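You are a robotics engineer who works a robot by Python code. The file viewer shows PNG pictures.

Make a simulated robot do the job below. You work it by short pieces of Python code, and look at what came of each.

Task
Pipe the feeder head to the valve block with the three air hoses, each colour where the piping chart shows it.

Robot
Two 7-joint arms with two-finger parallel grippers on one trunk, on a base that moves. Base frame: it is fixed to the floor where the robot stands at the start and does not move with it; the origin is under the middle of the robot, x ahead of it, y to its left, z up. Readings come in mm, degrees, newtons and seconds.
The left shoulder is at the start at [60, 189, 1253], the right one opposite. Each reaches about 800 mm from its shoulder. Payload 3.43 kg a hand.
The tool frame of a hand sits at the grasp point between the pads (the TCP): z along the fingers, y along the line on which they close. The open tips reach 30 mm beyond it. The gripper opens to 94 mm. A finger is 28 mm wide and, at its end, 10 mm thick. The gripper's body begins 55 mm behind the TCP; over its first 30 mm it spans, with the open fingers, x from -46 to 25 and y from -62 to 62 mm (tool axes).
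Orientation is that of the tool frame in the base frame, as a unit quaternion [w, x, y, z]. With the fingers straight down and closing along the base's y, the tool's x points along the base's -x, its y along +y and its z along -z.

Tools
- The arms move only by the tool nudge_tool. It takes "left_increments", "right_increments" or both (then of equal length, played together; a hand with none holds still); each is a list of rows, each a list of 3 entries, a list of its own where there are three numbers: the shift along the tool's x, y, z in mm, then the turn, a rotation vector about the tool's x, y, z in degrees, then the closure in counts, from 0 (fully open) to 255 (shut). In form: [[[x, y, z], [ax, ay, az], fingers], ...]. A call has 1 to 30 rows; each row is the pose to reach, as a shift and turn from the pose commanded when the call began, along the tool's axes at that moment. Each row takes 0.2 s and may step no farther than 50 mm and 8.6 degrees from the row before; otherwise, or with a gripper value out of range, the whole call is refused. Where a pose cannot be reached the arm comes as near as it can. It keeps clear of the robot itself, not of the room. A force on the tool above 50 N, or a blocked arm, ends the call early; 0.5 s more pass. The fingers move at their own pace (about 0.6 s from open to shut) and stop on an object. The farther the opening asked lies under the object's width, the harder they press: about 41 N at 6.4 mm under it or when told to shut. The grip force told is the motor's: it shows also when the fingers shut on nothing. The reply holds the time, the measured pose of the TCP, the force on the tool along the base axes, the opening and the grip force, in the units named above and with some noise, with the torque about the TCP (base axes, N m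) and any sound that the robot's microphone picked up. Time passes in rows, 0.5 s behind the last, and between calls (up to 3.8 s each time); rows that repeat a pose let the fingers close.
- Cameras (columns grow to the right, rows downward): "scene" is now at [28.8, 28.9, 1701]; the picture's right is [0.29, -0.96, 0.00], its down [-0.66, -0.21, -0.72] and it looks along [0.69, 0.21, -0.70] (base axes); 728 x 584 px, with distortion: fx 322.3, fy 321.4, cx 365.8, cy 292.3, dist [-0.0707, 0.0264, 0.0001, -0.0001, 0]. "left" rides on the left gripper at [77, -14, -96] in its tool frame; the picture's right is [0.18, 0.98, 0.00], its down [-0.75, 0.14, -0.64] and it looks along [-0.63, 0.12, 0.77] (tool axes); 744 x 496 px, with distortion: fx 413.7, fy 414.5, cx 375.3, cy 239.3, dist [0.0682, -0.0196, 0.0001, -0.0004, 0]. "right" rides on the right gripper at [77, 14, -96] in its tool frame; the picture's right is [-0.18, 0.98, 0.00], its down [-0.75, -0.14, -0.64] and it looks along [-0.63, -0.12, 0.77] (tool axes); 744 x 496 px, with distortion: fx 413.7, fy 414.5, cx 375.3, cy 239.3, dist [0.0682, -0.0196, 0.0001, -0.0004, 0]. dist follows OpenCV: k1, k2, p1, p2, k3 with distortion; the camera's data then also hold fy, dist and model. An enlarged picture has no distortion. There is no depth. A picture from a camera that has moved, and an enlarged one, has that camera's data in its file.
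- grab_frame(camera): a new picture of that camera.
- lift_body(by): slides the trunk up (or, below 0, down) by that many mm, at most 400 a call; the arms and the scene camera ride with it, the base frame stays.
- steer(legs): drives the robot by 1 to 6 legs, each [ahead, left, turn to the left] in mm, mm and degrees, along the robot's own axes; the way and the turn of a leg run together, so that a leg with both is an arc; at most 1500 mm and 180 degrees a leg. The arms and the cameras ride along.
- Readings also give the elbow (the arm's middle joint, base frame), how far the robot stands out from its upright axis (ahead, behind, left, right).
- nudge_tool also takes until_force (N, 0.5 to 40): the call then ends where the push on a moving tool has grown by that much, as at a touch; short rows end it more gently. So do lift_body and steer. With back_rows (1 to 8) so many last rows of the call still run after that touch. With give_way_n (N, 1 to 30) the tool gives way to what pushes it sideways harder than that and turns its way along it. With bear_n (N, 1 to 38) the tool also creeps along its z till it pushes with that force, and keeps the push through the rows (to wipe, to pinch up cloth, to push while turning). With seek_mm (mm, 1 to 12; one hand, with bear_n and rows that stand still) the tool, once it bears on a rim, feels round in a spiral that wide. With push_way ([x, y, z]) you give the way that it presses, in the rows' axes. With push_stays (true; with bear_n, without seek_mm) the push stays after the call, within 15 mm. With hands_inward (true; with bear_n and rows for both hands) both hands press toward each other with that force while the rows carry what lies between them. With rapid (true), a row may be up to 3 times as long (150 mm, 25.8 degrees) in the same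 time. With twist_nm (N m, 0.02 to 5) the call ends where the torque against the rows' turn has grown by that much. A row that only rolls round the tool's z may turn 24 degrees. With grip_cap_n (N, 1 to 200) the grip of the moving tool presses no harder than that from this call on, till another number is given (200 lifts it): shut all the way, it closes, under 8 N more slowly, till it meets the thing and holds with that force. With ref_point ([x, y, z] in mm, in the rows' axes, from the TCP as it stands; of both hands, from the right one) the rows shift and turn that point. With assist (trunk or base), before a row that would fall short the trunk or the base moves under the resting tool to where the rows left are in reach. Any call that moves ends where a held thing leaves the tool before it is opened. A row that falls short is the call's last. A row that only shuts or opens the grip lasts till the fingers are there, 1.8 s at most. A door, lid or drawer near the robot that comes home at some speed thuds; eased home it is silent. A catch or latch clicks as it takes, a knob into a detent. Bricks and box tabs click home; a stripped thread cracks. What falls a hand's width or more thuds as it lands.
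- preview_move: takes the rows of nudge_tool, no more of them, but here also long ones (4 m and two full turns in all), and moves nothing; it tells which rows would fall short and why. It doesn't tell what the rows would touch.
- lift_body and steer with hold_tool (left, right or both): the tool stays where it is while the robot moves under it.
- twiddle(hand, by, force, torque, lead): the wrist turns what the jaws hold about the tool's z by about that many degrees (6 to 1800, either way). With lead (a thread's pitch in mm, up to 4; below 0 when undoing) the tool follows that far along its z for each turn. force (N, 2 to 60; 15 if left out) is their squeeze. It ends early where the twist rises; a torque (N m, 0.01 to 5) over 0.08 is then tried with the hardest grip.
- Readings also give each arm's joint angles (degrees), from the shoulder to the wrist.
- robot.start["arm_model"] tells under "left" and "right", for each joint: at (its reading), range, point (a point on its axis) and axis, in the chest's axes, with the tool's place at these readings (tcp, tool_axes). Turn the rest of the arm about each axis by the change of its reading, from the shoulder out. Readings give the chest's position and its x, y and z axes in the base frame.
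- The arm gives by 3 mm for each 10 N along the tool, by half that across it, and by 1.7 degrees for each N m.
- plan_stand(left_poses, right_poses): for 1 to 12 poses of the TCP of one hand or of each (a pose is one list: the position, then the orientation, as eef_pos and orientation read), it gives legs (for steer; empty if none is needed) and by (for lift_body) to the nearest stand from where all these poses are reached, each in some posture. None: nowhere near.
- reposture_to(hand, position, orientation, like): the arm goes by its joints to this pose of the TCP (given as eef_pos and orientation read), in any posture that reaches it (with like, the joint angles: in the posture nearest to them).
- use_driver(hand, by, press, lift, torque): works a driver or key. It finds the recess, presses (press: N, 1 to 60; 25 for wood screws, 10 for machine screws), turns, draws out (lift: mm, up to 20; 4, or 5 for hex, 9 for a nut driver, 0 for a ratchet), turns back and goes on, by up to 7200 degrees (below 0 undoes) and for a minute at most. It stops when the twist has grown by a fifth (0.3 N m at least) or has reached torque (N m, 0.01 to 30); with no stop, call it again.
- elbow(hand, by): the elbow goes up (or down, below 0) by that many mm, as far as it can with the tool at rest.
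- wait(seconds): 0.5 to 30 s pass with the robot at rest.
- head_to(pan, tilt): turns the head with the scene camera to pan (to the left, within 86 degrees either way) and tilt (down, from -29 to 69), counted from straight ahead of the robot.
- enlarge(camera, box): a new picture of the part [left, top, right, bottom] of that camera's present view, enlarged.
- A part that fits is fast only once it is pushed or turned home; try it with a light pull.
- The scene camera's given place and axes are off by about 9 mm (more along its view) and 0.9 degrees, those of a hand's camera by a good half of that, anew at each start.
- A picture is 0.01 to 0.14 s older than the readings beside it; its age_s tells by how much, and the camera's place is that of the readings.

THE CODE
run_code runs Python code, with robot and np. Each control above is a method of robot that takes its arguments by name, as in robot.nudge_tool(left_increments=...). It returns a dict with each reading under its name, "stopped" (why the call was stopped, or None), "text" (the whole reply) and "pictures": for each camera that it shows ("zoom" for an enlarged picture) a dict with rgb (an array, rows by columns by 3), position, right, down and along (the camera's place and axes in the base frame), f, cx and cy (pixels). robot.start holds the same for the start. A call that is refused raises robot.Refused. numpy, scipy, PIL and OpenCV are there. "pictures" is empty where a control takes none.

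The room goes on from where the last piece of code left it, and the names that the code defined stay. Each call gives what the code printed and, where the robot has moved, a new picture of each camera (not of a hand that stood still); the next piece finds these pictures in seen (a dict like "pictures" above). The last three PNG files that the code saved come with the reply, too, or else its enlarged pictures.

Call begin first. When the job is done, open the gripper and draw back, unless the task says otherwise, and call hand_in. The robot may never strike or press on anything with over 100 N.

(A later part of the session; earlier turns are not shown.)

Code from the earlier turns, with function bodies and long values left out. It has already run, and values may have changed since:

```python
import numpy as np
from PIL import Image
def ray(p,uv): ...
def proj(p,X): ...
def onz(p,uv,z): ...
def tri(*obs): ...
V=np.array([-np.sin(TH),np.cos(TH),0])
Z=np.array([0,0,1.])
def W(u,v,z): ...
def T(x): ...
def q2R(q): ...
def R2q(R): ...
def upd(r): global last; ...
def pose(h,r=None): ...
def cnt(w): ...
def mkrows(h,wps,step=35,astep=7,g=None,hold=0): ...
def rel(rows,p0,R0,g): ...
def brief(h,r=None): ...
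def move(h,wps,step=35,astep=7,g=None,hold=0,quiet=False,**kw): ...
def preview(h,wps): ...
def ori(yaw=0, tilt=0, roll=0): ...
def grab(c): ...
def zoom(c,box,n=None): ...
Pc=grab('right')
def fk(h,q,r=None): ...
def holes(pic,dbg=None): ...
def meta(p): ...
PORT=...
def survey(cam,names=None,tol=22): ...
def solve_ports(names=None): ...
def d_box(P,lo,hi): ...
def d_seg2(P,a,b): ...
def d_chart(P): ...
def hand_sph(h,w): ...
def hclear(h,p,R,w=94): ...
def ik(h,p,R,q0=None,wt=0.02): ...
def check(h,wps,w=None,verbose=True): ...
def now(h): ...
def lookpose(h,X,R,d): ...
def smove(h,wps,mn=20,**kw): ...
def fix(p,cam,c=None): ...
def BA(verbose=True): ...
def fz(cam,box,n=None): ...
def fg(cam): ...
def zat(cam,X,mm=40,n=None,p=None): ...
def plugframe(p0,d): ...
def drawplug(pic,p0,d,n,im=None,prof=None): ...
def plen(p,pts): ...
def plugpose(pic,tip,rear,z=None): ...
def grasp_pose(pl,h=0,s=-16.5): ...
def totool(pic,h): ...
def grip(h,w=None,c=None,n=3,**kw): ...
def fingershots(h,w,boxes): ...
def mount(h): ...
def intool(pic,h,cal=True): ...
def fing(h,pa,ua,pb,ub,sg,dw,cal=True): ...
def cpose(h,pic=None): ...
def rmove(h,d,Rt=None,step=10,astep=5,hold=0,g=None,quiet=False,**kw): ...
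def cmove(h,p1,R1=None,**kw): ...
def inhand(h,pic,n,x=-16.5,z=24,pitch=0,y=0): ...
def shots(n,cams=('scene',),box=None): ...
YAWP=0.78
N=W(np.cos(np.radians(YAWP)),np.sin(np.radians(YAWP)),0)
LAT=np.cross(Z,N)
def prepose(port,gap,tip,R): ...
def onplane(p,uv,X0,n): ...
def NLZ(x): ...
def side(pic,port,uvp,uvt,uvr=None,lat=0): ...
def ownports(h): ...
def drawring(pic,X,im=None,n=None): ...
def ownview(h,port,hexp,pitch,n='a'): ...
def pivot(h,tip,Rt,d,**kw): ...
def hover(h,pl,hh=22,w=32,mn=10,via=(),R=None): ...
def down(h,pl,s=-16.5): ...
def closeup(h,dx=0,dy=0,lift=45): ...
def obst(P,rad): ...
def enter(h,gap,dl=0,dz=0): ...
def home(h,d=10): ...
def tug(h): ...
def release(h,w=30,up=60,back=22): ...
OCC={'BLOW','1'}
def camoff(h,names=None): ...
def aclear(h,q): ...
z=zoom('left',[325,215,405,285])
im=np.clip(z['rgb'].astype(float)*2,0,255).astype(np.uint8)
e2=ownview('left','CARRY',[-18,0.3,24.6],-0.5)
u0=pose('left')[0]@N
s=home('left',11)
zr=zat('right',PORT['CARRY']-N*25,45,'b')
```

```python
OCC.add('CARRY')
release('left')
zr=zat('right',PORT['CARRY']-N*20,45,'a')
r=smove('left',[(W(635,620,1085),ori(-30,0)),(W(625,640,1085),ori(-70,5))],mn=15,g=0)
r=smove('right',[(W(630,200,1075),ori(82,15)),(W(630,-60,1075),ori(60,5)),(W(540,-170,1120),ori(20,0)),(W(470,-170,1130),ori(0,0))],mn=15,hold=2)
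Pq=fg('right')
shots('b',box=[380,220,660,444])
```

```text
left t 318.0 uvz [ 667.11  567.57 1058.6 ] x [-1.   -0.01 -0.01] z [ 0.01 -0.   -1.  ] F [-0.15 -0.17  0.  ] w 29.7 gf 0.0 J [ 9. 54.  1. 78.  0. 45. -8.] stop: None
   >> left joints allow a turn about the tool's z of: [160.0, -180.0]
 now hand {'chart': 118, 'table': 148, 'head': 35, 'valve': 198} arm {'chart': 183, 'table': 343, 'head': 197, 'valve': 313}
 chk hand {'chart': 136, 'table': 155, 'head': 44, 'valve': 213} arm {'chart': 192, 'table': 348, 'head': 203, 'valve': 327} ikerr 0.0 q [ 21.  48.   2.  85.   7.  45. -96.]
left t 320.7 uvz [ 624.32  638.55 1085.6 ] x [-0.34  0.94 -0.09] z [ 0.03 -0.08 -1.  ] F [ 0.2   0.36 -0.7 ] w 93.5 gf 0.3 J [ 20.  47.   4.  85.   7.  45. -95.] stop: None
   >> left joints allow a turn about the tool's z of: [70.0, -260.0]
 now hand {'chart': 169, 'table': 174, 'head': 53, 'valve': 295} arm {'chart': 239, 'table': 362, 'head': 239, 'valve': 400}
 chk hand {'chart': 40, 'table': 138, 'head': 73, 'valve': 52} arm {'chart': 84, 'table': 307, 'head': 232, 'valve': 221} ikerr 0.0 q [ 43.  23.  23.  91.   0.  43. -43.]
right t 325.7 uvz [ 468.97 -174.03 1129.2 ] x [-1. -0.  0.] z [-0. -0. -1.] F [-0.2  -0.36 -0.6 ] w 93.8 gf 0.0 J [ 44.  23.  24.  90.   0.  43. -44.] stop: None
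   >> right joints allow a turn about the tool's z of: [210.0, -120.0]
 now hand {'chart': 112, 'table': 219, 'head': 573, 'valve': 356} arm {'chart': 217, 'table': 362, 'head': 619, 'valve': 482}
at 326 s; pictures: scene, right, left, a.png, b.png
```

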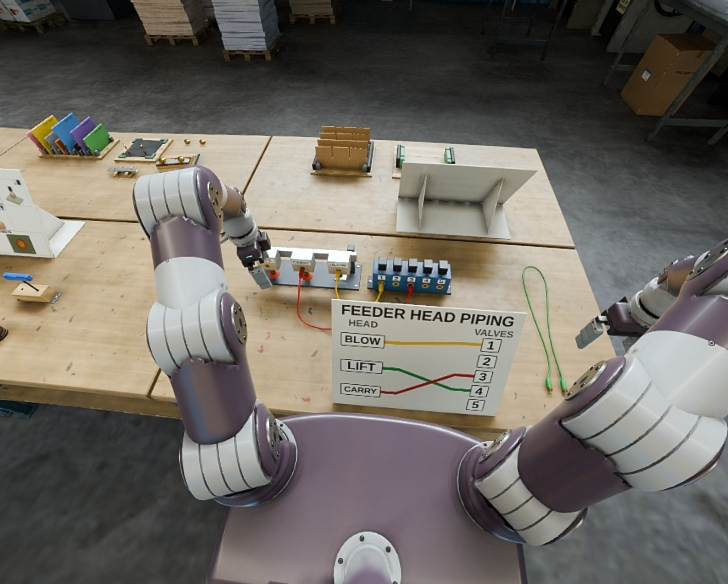

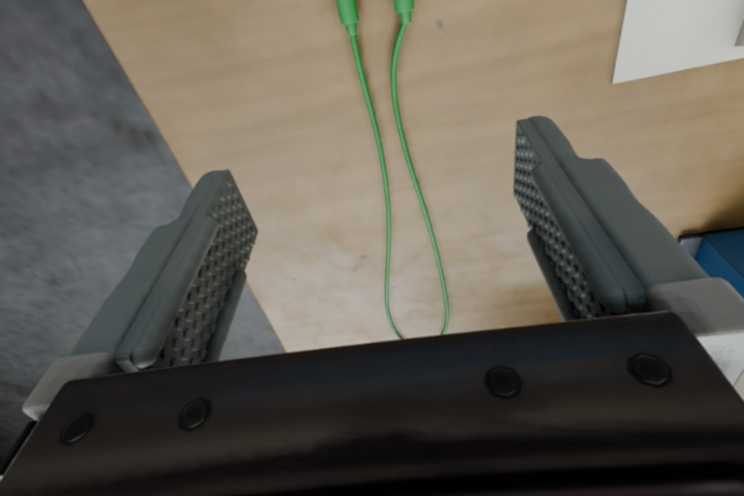

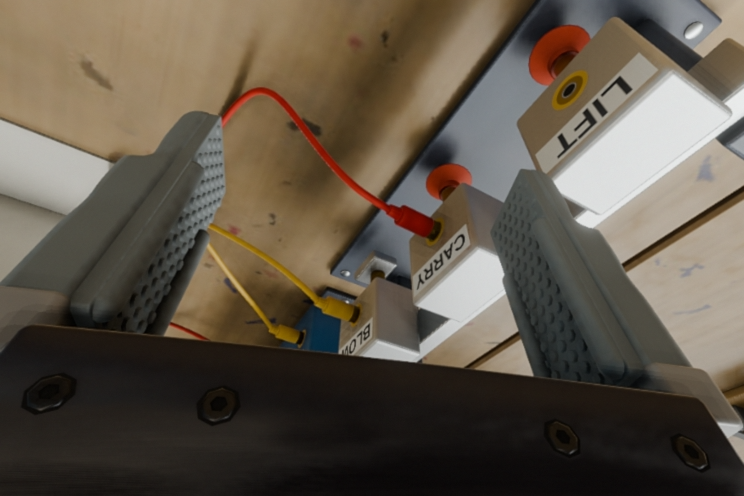

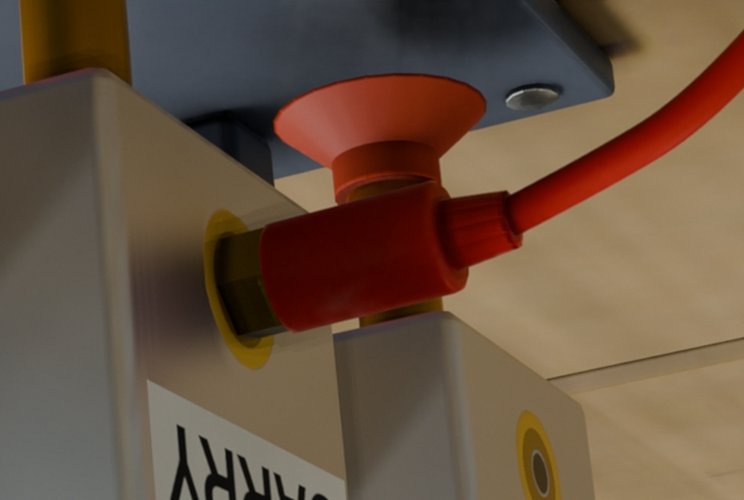

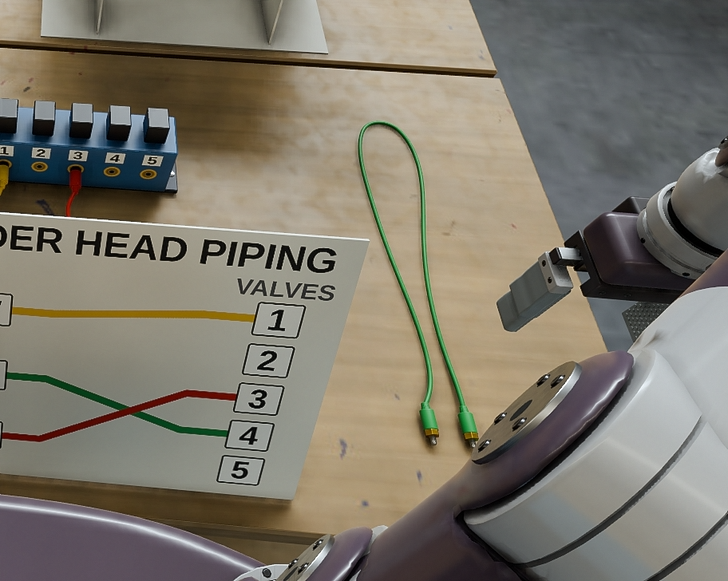

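```python
Sg=grab('scene')
plen(Pq,[(406,22),(394,70),(399,125),(416,185),(437,250),(447,305),(443,335),(420,346),(400,338),(387,300),(390,230),(383,160),(365,90),(354,35)])
Pcf=fix(Pc,'right')
pGA=plugpose(Pcf,(187,190),(133,189));pGB=plugpose(Pcf,(175,143),(118,143))
p,R=pose('left');print([hclear('left',p-V*d,R) for d in (120,240,360)])
r=upd(robot.steer(legs=[[0,-360,0]]));print(r['stopped'],T([*r['robot x, y, heading'][:2],0]),r['robot x, y, heading']);brief('left');brief('right');now('left')
```

```text
[[ 472.  504.  550.  612.  699.  791.  849.  867.  845.  769.  662.  580.  515.  474.]
 [-149. -163. -165. -158. -145. -141. -150. -183. -207. -212. -191. -185. -188. -189.]] 824.7317210882424
hexface [ 433.21 -151.96  887.  ] yaw 179.9 len 46.6
hexface [ 434.85 -192.25  887.  ] yaw -178.9 len 46.9
[{'chart': np.float64(75.5822481534859), 'table': np.float64(175.184888881774), 'head': np.float64(53.86521980300498), 'valve': np.float64(188.23092923082726)}, {'chart': np.float64(47.54869981960239), 'table': np.float64(175.184888881774), 'head': np.float64(55.90876768593776), 'valve': np.float64(98.99511404404223)}, {'chart': np.float64(47.54869981960239), 'table': np.float64(175.184888881774), 'head': np.float64(114.5348591686701), 'valve': np.float64(78.37846506282361)}]
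None [106.7  -59.31   0.  ] [118.2, -30.5, 14.0]
left t 328.5 uvz [ 624.95  275.98 1086.  ] x [-0.34  0.94 -0.09] z [ 0.03 -0.08 -1.  ] F [-0.53 -0.07  0.  ] w 93.5 gf 0.1 J [ 20.  47.   4.  84.   7.  45. -95.] stop: None
right t 328.5 uvz [ 465.43 -534.79 1129.  ] x [-1.  0.  0.] z [-0. -0. -1.] F [-0.53 -0.07 -0.3 ] w 93.8 gf 0.1 J [ 44.  23.  24.  90.   0.  43. -44.] stop: None
 now hand {'chart': 47, 'table': 175, 'head': 115, 'valve': 78} arm {'chart': 139, 'table': 363, 'head': 256, 'valve': 273}
at 328 s; pictures: scene, right, left
```

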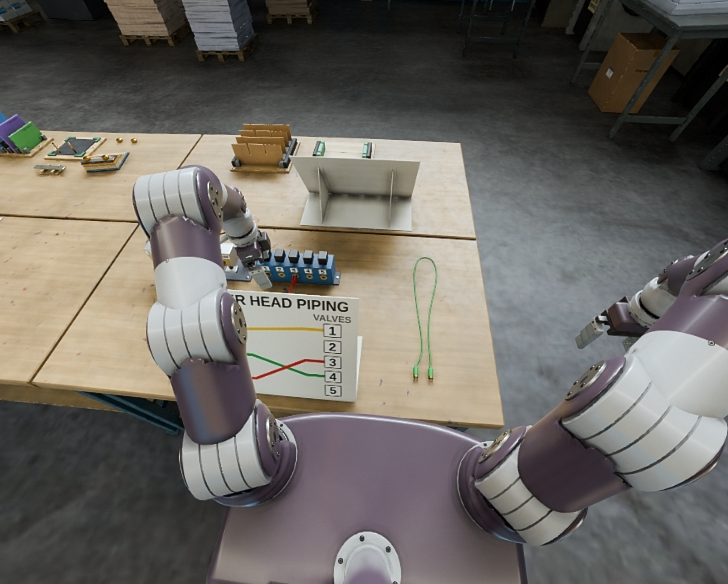

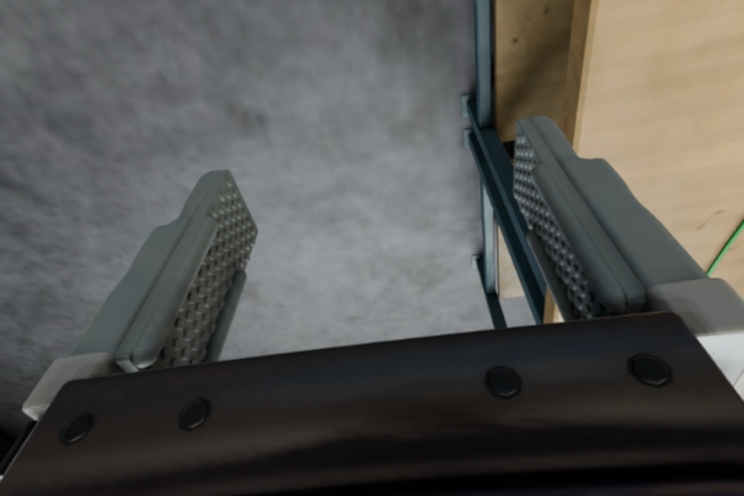

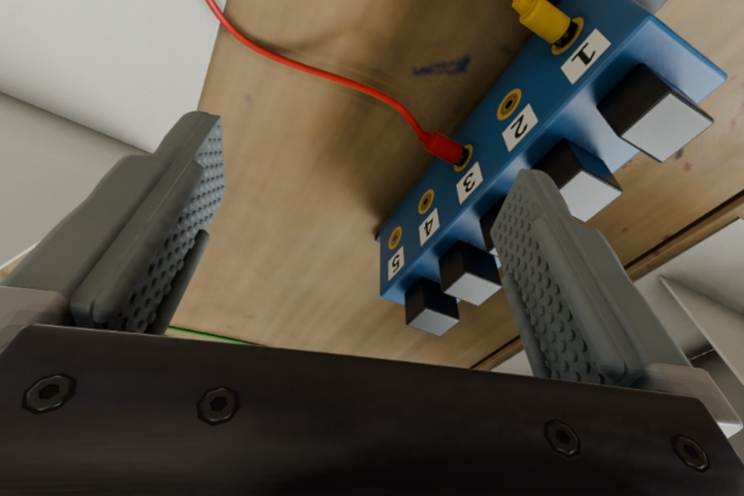

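```python
camoff('left')
r=smove('right',[(W(470,-330,1090),ori(60,0)),(W(465,-200,1040),ori(125,0)),(W(455,-160,1000),ori(179.5,0))],mn=15,hold=2,g=cnt(29))
za=zat('right',W(445,-170,887),55,'a')
```

```text
left {'2': (np.float64(0.6), np.float64(22.6)), '4': (np.float64(2.4), np.float64(20.7)), '5': (np.float64(3.6), np.float64(20.4))}
  cam offset [-0.11 -0.5  -1.26] res [-0.11 -0.   -0.03 -0.    0.13 -0.01]
 chk hand {'chart': 94, 'table': 90, 'head': 535, 'valve': 328} arm {'chart': 137, 'table': 283, 'head': 600, 'valve': 403} ikerr 0.0 q [ -18.   22.   42.  105.   -1.   11. -162.]
right t 335.5 uvz [ 454.48 -158.27 1000.1 ] x [ 1.   -0.01 -0.  ] z [-0. -0. -1.] F [ 0.24 -0.68  0.1 ] w 28.8 gf 0.1 J [ -17.   21.   42.  106.   -0.   11. -162.] stop: None
   >> right joints allow a turn about the tool's z of: [330.0, -10.0]
 now hand {'chart': 94, 'table': 90, 'head': 547, 'valve': 332} arm {'chart': 137, 'table': 283, 'head': 601, 'valve': 405}
at 335 s; pictures: scene, right, a.png
```

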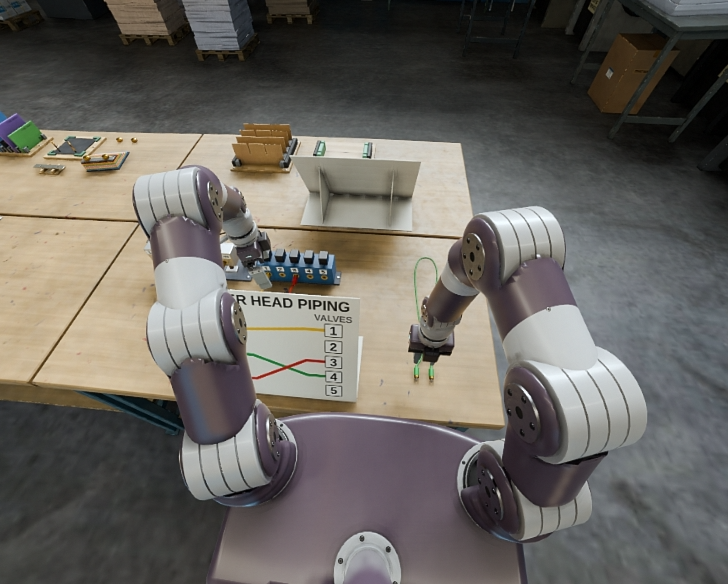

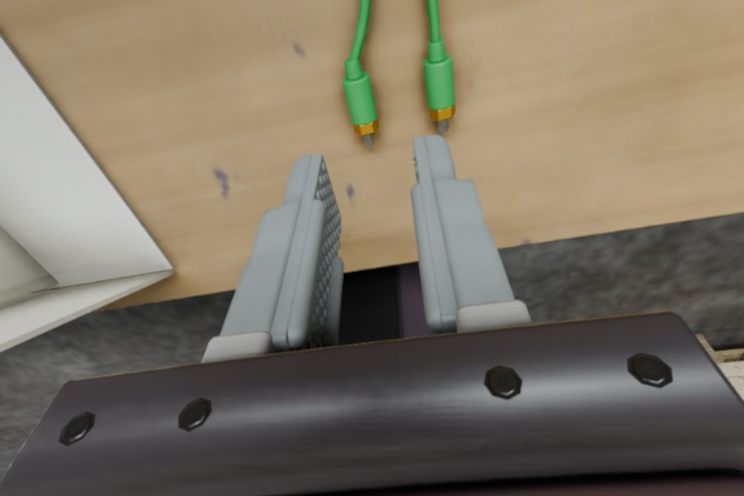

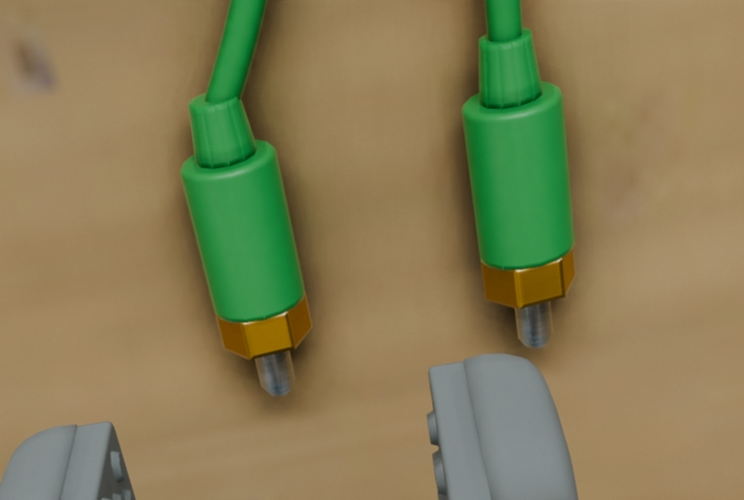

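```python
pGA=plugpose(za,(279,389),(213,101),886);pGB=plugpose(za,(535,342),(504,36),886)
zh=hover('right',pGA,w=29)
if zh is not None: zt=down('right',pGA)
```

```text
hexface [ 434.61 -151.67  886.  ] yaw -179.5 len 44.4
hexface [ 435.07 -191.92  886.  ] yaw -179.6 len 44.9
 chk hand {'chart': 87, 'table': 47, 'head': 530, 'valve': 318} arm {'chart': 120, 'table': 240, 'head': 585, 'valve': 379} ikerr 0.0 q [ -19.   29.   45.  100.   -0.    6. -162.]
right t 336.4 uvz [ 449.06 -152.52  957.5 ] x [1.   0.01 0.  ] z [ 0.  0. -1.] F [ 0.02 -0.73 -0.1 ] w 28.8 gf 0.0 J [ -18.   28.   45.  101.    2.    5. -165.] stop: None
   >> right joints allow a turn about the tool's z of: [360.0, -170.0]
 now hand {'chart': 88, 'table': 47, 'head': 532, 'valve': 321} arm {'chart': 125, 'table': 241, 'head': 590, 'valve': 384}
right t 341.2 uvz [ 454.05 -150.41  910.9 ] x [1.   0.01 0.  ] z [ 0. -0. -1.] F [-0.74  0.71 -0.1 ] w 28.8 gf 0.0 J [ -19.   37.   47.   94.   -8.    2. -154.] stop: stopped in row 12 (right hand): the force on the tool changed by as much as was asked; the commanded pose now lies on the row's line, as far along as the tool got
   >> right joints allow a turn about the tool's z of: [360.0, -170.0]
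   >> stopped in row 12 (right hand): the force on the tool changed by as much as was asked; the commanded pose now lies on the row's line, as far along as the tool got
at 341 s; pictures: scene, right, a.png, b.png
```

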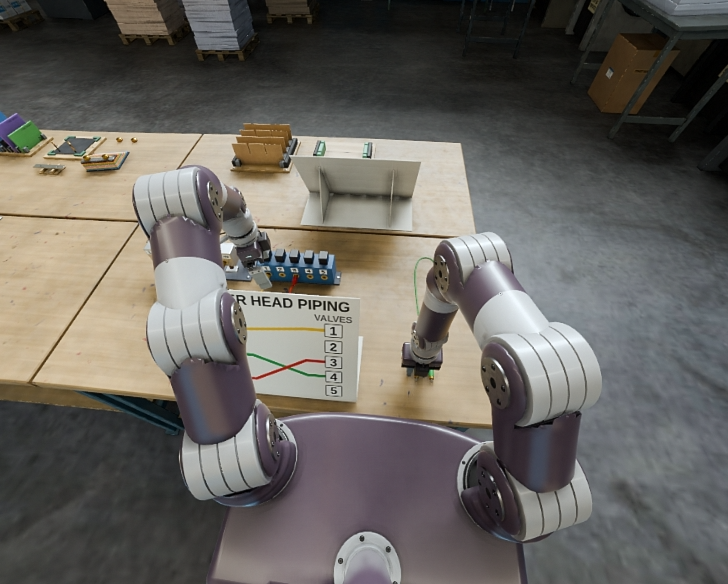

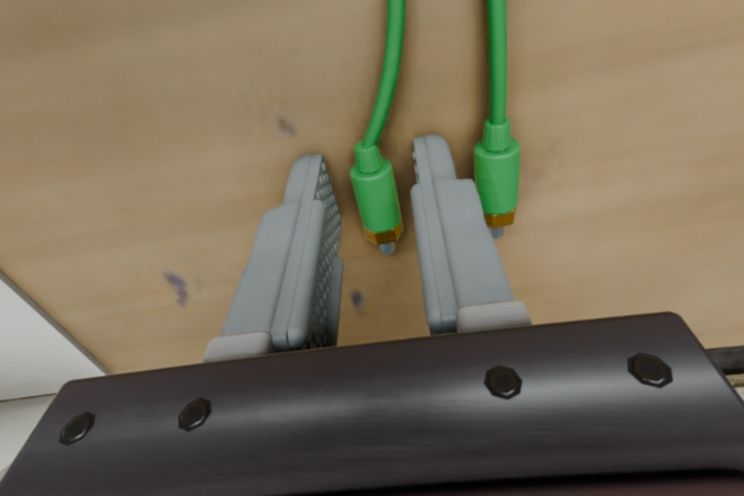

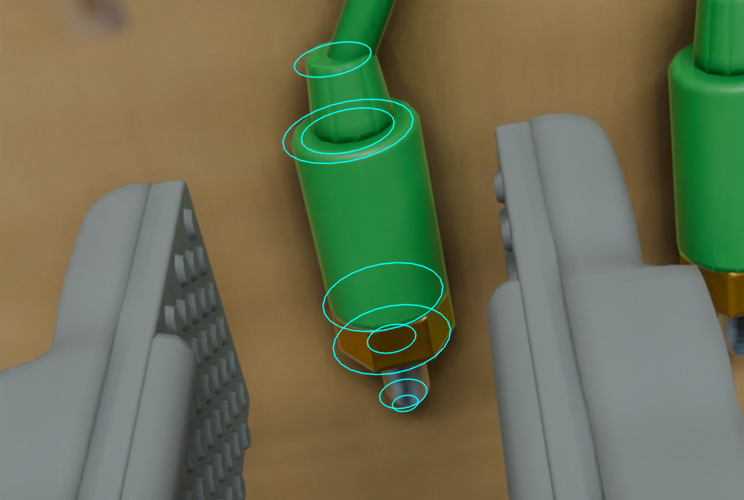

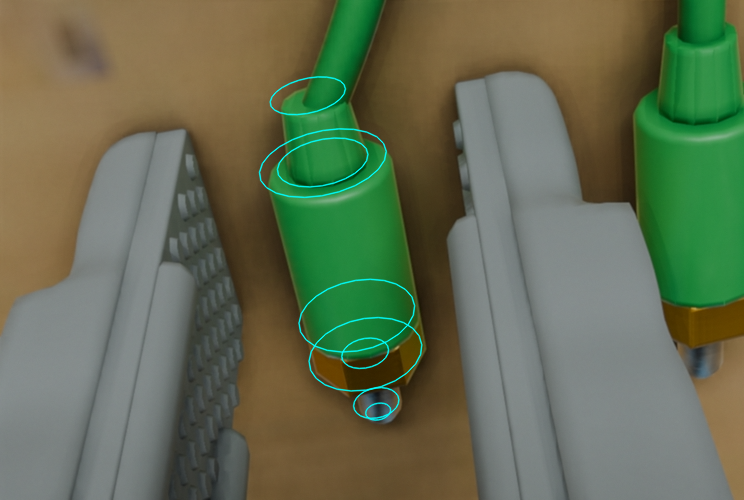

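```python
zt=closeup('right',-0.4,0.4,lift=60)
r=smove('right',[(W(490,-125,1020),ori(160,0)),(W(560,-95,1050),ori(135,0))],step=12,astep=4,mn=15)
shots('a',box=[300,230,540,422])
r=smove('right',[(W(615,-60,1060),ori(115,0)),(W(630,-10,1060),ori(105,0))],step=12,astep=4,mn=15)
shots('c',box=[300,230,540,422])
```

```text
right t 343.9 uvz [ 453.34 -150.74  910.1 ] x [1.   0.01 0.  ] z [ 0. -0. -1.] F [-0.4  -0.72 -0.5 ] w 12.6 gf 40.8 J [ -19.   37.   47.   94.   -8.    2. -154.] stop: None
   >> right joints allow a turn about the tool's z of: [360.0, -170.0]
right t 345.8 uvz [ 453.93 -149.66  970.3 ] x [ 1.    0.01 -0.  ] z [-0. -0. -1.] F [ 0.32  0.43 -0.5 ] w 12.6 gf 40.8 J [ -19.   40.   23.  116.   -8.    2. -154.] stop: None
   >> right joints allow a turn about the tool's z of: [360.0, -170.0]
 chk hand {'chart': 39, 'table': 76, 'head': 450, 'valve': 241} arm {'chart': 103, 'table': 269, 'head': 517, 'valve': 340} ikerr 0.0 q [ -22.   43.    9.   98.   -0.   31. -114.]
right t 348.7 uvz [ 559.92  -95.83 1051.2 ] x [ 0.71 -0.71  0.  ] z [ 0. -0. -1.] F [0.22 0.05 0.  ] w 12.6 gf 40.9 J [ -21.   43.    8.   99.   -0.   30. -114.] stop: None
   >> right joints allow a turn about the tool's z of: [280.0, -60.0]
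 now hand {'chart': 55, 'table': 141, 'head': 451, 'valve': 242} arm {'chart': 112, 'table': 334, 'head': 518, 'valve': 341}
 chk hand {'chart': 43, 'table': 144, 'head': 354, 'valve': 150} arm {'chart': 114, 'table': 337, 'head': 427, 'valve': 275} ikerr 0.0 q [-27.  60.  -2.  72.  -0.  49. -78.]
right t 351.4 uvz [ 629.87   -9.79 1059.1 ] x [ 0.26 -0.97 -0.01] z [-0.    0.01 -1.  ] F [-0.72  0.4  -1.7 ] w 12.6 gf 41.4 J [-27.  59.  -1.  72.   0.  49. -78.] stop: None
   >> right joints allow a turn about the tool's z of: [250.0, -90.0]
 now hand {'chart': 48, 'table': 149, 'head': 354, 'valve': 145} arm {'chart': 124, 'table': 342, 'head': 429, 'valve': 276}
at 351 s; pictures: scene, right, b.png, a.png, c.png
```

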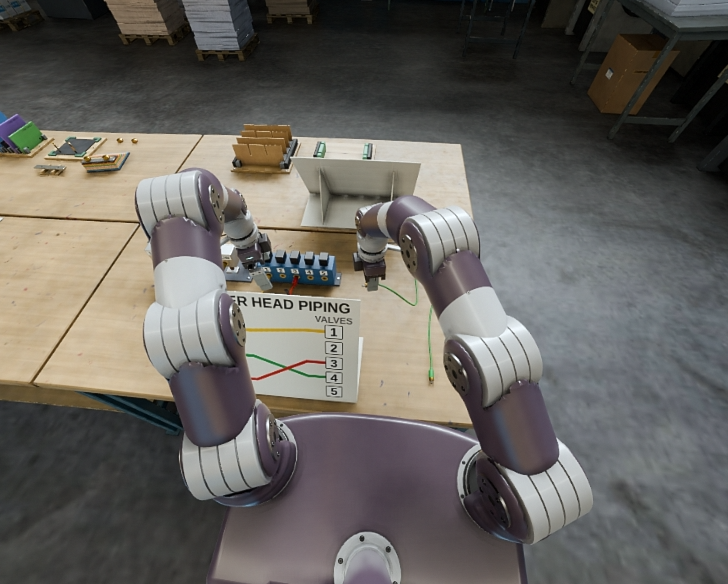

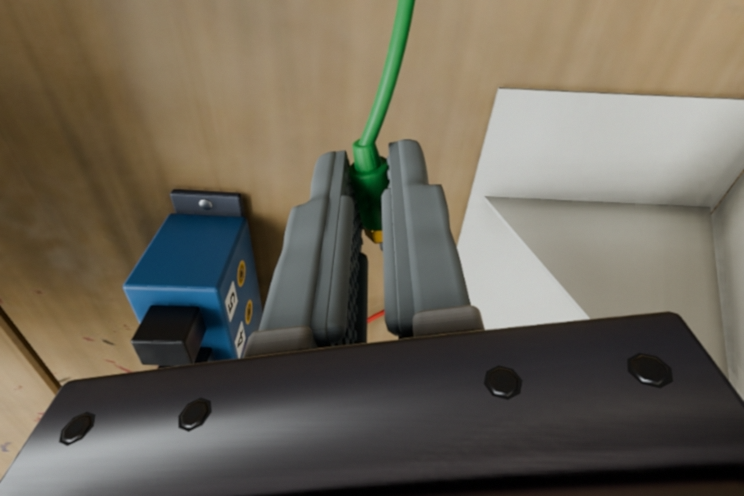

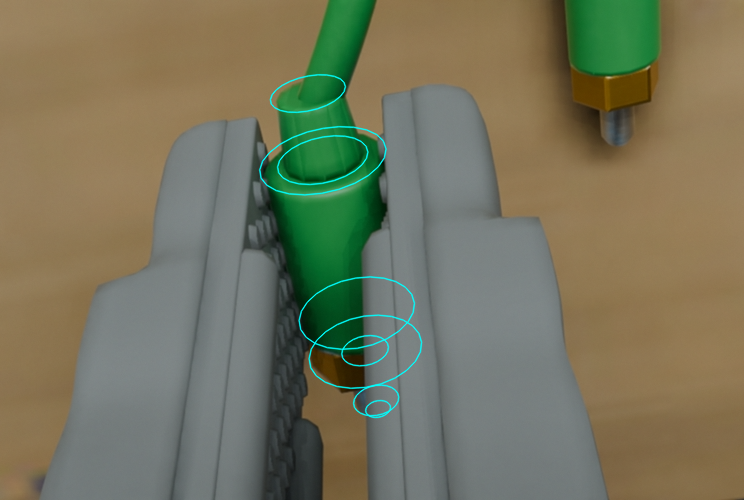

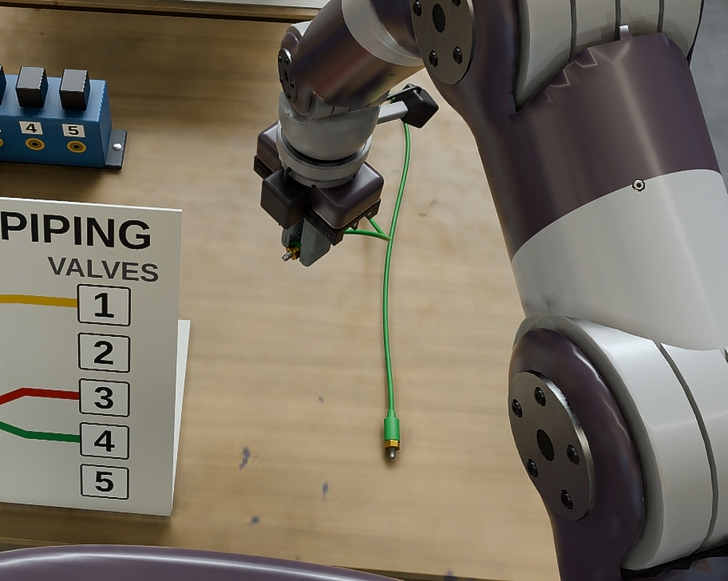

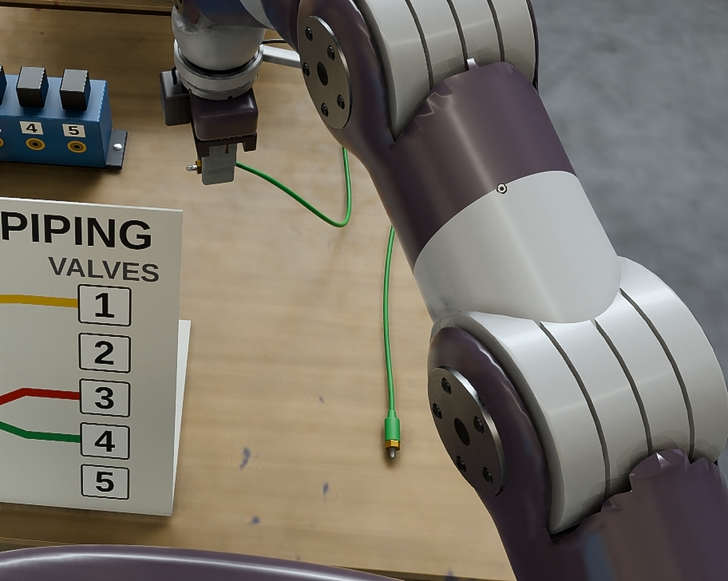

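```python
r=upd(robot.steer(legs=[[-2,170,0]]));print(r['stopped'],T([*r['robot x, y, heading'][:2],0]),r['robot x, y, heading']);brief('right');now('right');now('left')
r=upd(robot.steer(legs=[[-2,170,0]],hold_tool='right'));print(r['stopped'],T([*r['robot x, y, heading'][:2],0]),r['robot x, y, heading']);brief('right');now('right');brief('left');now('left')
```

```text
None [105.01 111.95   0.  ] [73.4, 134.8, 14.4]
right t 353.5 uvz [ 628.81  158.72 1057.3 ] x [ 0.26 -0.97 -0.  ] z [ 0.  0. -1.] F [ 0.87  0.19 -0.9 ] w 12.6 gf 41.3 J [-27.  60.  -1.  72.   0.  49. -78.] stop: None
 now hand {'chart': 47, 'table': 147, 'head': 201, 'valve': 90} arm {'chart': 122, 'table': 342, 'head': 299, 'valve': 243}
 now hand {'chart': 49, 'table': 175, 'head': 54, 'valve': 134} arm {'chart': 141, 'table': 368, 'head': 241, 'valve': 295}
None [106.23 282.44   0.  ] [31.6, 300.1, 14.3]
right t 357.7 uvz [ 630.65  163.   1059.3 ] x [ 0.26 -0.96 -0.  ] z [ 0.  0. -1.] F [ 0.82 -0.83  0.  ] w 12.6 gf 40.8 J [ -8.  49.   5.  86.   0.  39. -97.] stop: None
 now hand {'chart': 49, 'table': 149, 'head': 198, 'valve': 89} arm {'chart': 125, 'table': 342, 'head': 296, 'valve': 243}
left t 357.7 uvz [ 622.43  621.37 1085.5 ] x [-0.34  0.94 -0.09] z [ 0.03 -0.08 -1.  ] F [-0.53  0.34  0.1 ] w 93.5 gf 0.0 J [ 20.  44.  10.  81.   7.  45. -95.] stop: None
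 now hand {'chart': 153, 'table': 174, 'head': 55, 'valve': 282} arm {'chart': 225, 'table': 368, 'head': 242, 'valve': 389}
at 358 s; pictures: scene, right, left
```

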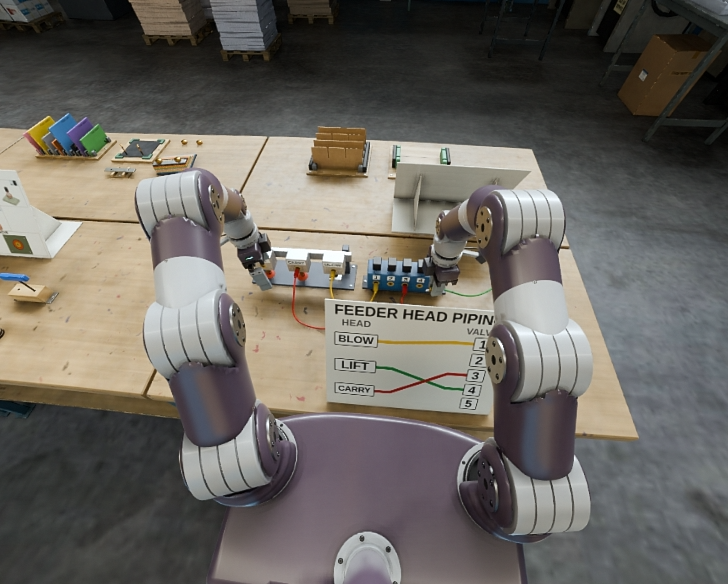

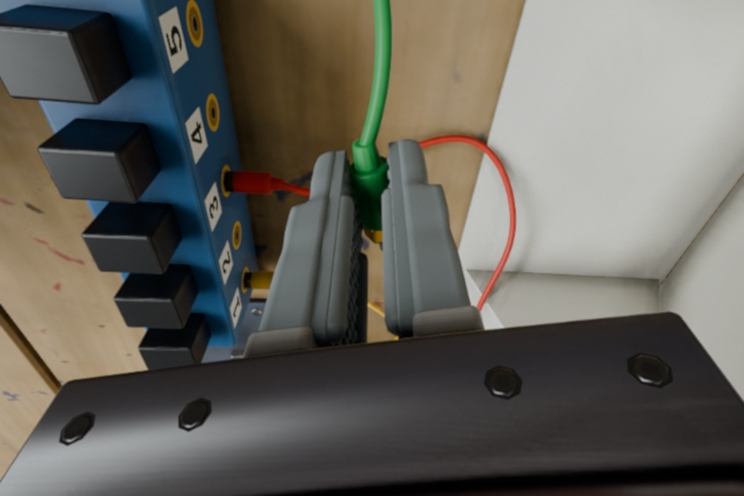

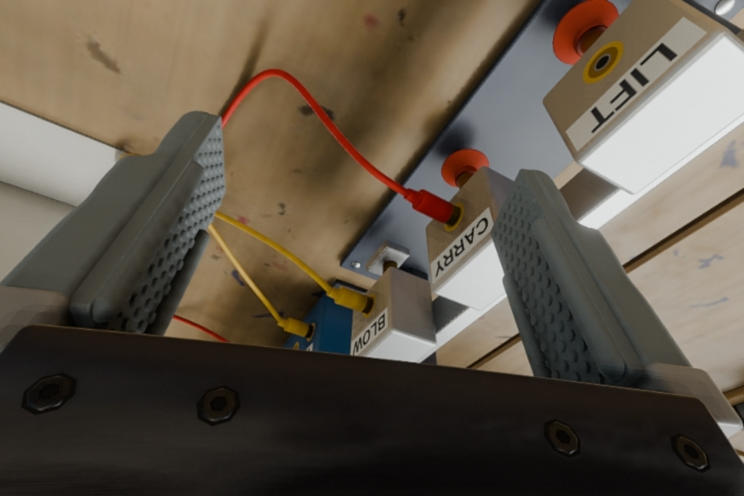

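```python
tipR=[-27.2,0.6,24.5]
pp=prepose('4',25,tipR,ori(YAWP,1.5))
r=smove('right',[(W(640,185,1040),ori(65,0)),(W(660,190,1000),ori(20,0)),(pp[0]+Z*30,pp[1]),(pp[0]+Z*0.5,pp[1])],step=10,astep=4,hold=2,mn=10)
r=smove('left',[(W(628,480,1075),ori(-76,20)),(W(630,380,1050),ori(-78,27))],mn=12,hold=2)
zl=zat('left',PORT['4']-N*32,52,'b')
e2=ownview('right','4',[-17.5,0.6,24.3],-1)
```

```text
chk hand {'chart': 42, 'table': 37, 'head': 141, 'valve': 21} arm {'chart': 66, 'table': 230, 'head': 199, 'valve': 127} ikerr 0.0 q [-11.  70.   4.  68.  -1.  36.  11.]
right t 365.0 uvz [665.98 189.13 947.3 ] x [-1.   -0.01 -0.02] z [ 0.02 -0.   -1.  ] F [ 0.    0.41 -0.5 ] w 12.6 gf 40.5 J [-11.  69.   6.  68.  -1.  36.  10.] stop: None
   >> right joints allow a turn about the tool's z of: [160.0, -180.0]
 now hand {'chart': 46, 'table': 37, 'head': 142, 'valve': 22} arm {'chart': 64, 'table': 230, 'head': 202, 'valve': 128}
 chk hand {'chart': 44, 'table': 138, 'head': 31, 'valve': 59} arm {'chart': 97, 'table': 310, 'head': 194, 'valve': 251} ikerr 0.0 q [   0.   44.   19.   84.   48.   37. -117.]
left t 367.3 uvz [ 629.09  378.76 1049.1 ] x [-0.19  0.87 -0.45] z [ 0.1  -0.44 -0.89] F [ 0.12 -0.34 -0.2 ] w 93.5 gf 0.2 J [  -0.   42.   20.   84.   48.   36. -117.] stop: None
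   >> left joints allow a turn about the tool's z of: [60.0, -290.0]
 now hand {'chart': 43, 'table': 137, 'head': 43, 'valve': 59} arm {'chart': 93, 'table': 310, 'head': 196, 'valve': 251}
right {'2': (np.float64(1.9), np.float64(23.7))}
  cam offset [-0.25 -0.43 -0.58] res [-0.01 -0.01]
own cam: tip-port [-26.04  -0.94  -1.43] dir deg [-0.09  0.29]
at 367 s; pictures: scene, right, left, b.png, a.png
```

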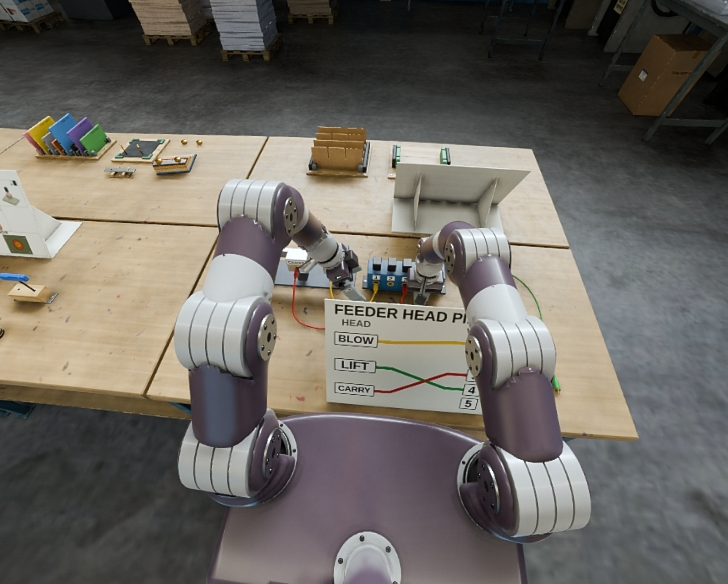

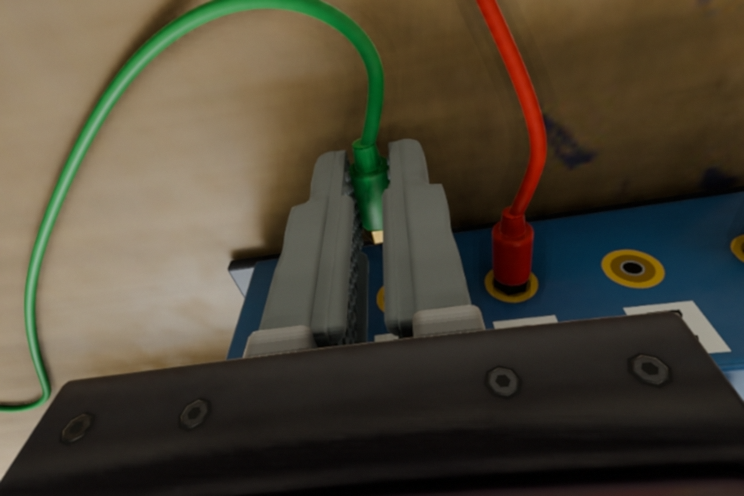

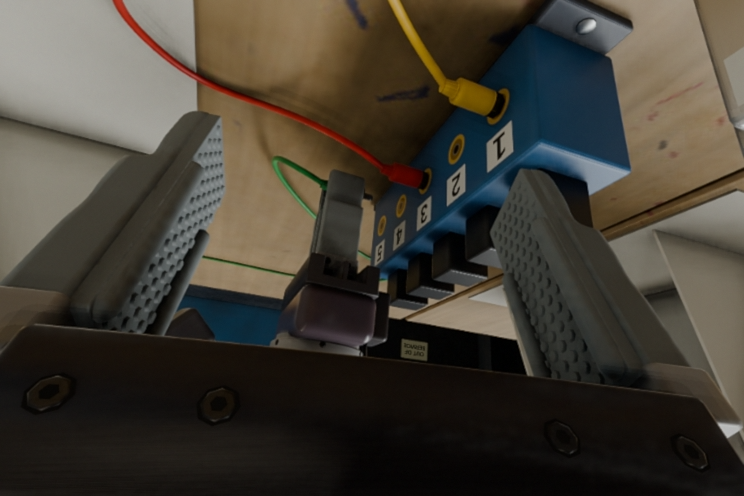

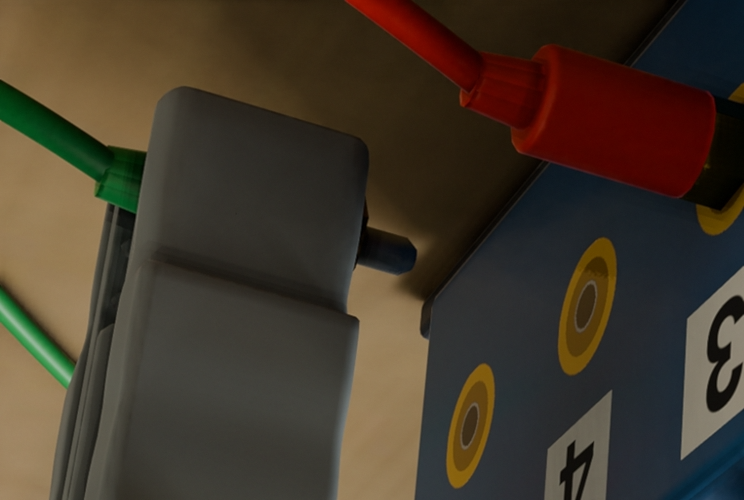

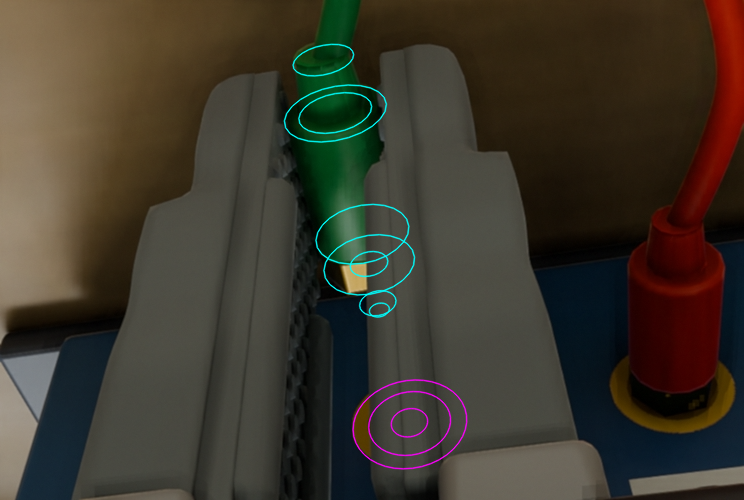

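```python
e=side(zl,'4',(586,305),(416,258),(100,171),lat=e2@LAT)
rmove('right',N*(-e@N-7)-Z*e[2]-LAT*(e2@LAT),step=5,hold=3);now('right')
e2=ownview('right','4',[-17.5,0.6,24.6],-1)
zl=zat('left',PORT['4']-N*25,45,'b')
```

```text
port seen-model [ 0.14  0.   -0.33] tip-port [-25.79  -0.94  -1.09]
len 45.8 pitch(up+) 1.1
right t 369.4 uvz [684.17 191.11 947.6 ] x [-1.   -0.01 -0.02] z [ 0.02 -0.   -1.  ] F [-0.37  1.34 -0.1 ] w 12.6 gf 41.1 J [-11.  73.   4.  61.  -0.  41.  10.] stop: None
   >> right joints allow a turn about the tool's z of: [160.0, -180.0]
 now hand {'chart': 64, 'table': 37, 'head': 134, 'valve': 8} arm {'chart': 69, 'table': 232, 'head': 194, 'valve': 123}
right {'2': (np.float64(2.0), np.float64(23.5))}
  cam offset [-0.5  -0.39 -0.73] res [-0.01 -0.02]
own cam: tip-port [-6.92  1.08  0.13] dir deg [-0.17  0.24]
at 369 s; pictures: scene, right, a.png, b.png
```

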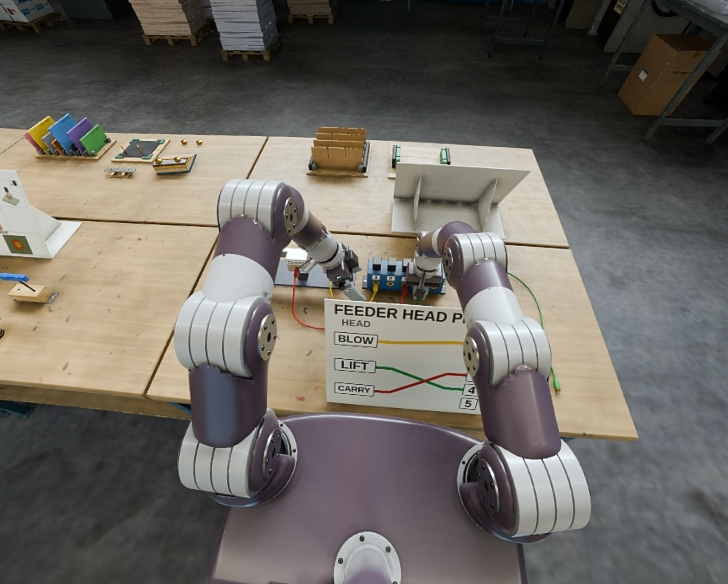

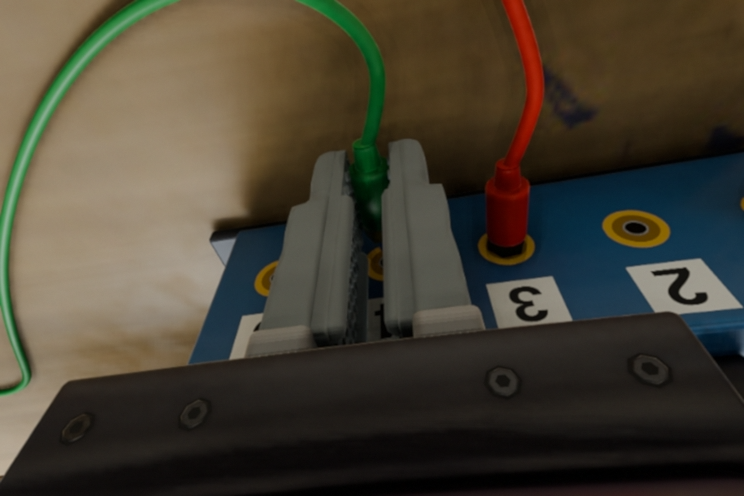

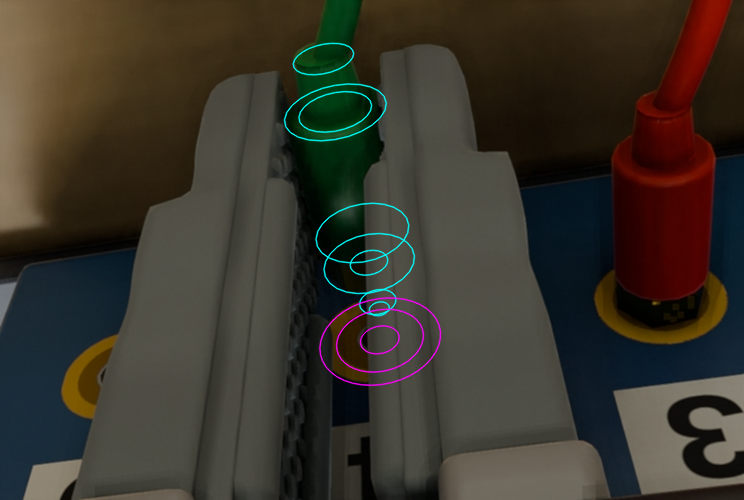

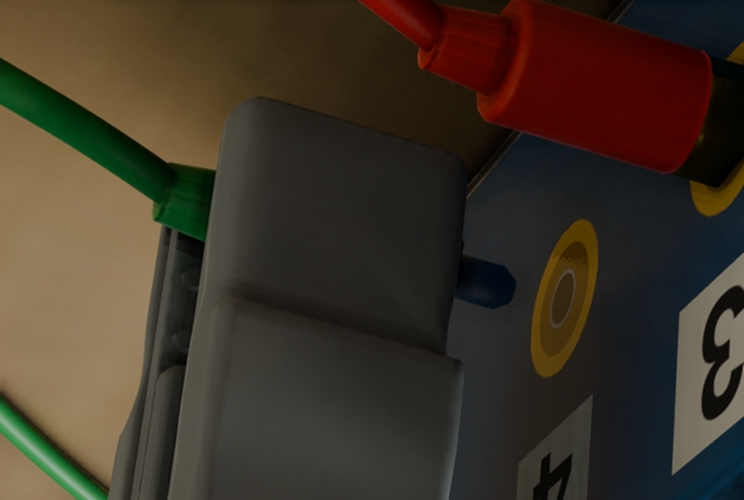

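```python
e=side(zl,'4',(564,298),(515,287),(160,191),lat=e2@LAT)
rmove('right',N*2.8-Z*e[2]*0.7-LAT*0.85,step=1.5,hold=3)
e2=ownview('right','4',[-17.5,0.6,24.6],-1)
zl=zat('left',PORT['4']-N*25,45,'b')
```

```text
port seen-model [ 0.17 -0.   -0.32] tip-port [-7.04  1.08  0.86]
len 45.8 pitch(up+) 0.8
right t 370.5 uvz [687.46 191.08 948.9 ] x [-1.   -0.01 -0.02] z [ 0.02 -0.   -1.  ] F [ 0.19 -0.46  0.2 ] w 12.6 gf 41.0 J [-11.  73.   4.  61.  -0.  41.  10.] stop: None
   >> right joints allow a turn about the tool's z of: [160.0, -180.0]
right {'2': (np.float64(1.4), np.float64(23.7))}
  cam offset [-0.15 -0.14 -0.24] res [-0.   -0.01]
own cam: tip-port [-5.36  0.2   0.31] dir deg [-0.21  0.29]
at 371 s; pictures: scene, a.png, b.png
```

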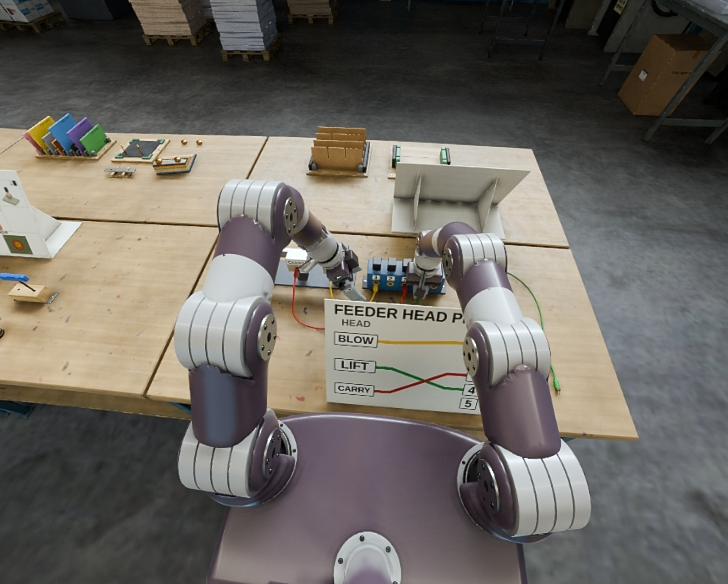

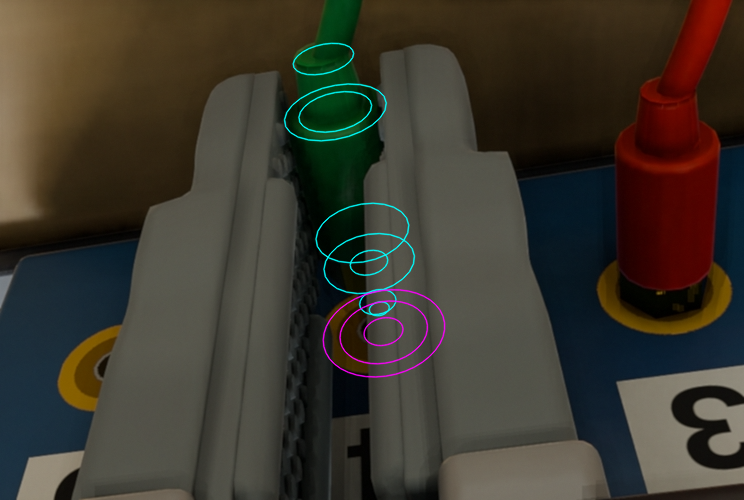

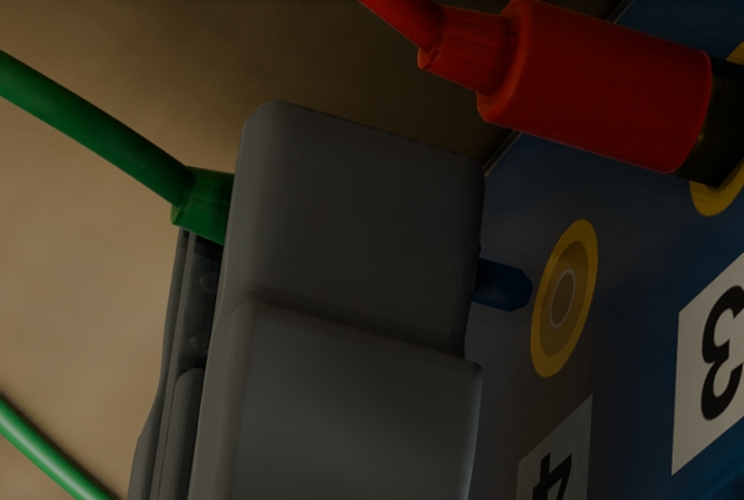

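```python
e=side(zl,'4',(564,298),(532,291),(178,195),lat=e2@LAT)
dep=enter('right',-e@N,-e2@LAT*0.8,-e[2]*0.7)
zl=zat('left',PORT['4']-N*25,45,'a')
if dep>2.4:
    s=home('right');print('snap',s)
    zl=zat('left',PORT['4']-N*25,45,'b')
    if s: print('held',tug('right'))
```

```text
port seen-model [ 0.21 -0.   -0.31] tip-port [-4.41  0.2   0.29]
len 46.0 pitch(up+) 0.9
right t 374.3 uvz [694.21 191.18 948.9 ] x [-1.   -0.01 -0.02] z [ 0.02 -0.   -1.  ] F [-0.25 -0.56 -0.6 ] w 12.6 gf 41.3 J [-11.  76.   2.  58.  -0.  43.  10.] stop: stopped in row 13 (right hand): the force on the tool changed by as much as was asked; the commanded pose now lies on the row's line, as far along as the tool got
   >> right joints allow a turn about the tool's z of: [160.0, -180.0]
   >> stopped in row 13 (right hand): the force on the tool changed by as much as was asked; the commanded pose now lies on the row's line, as far along as the tool got
depth about 2.3
at 374 s; pictures: scene, right, a.png
```

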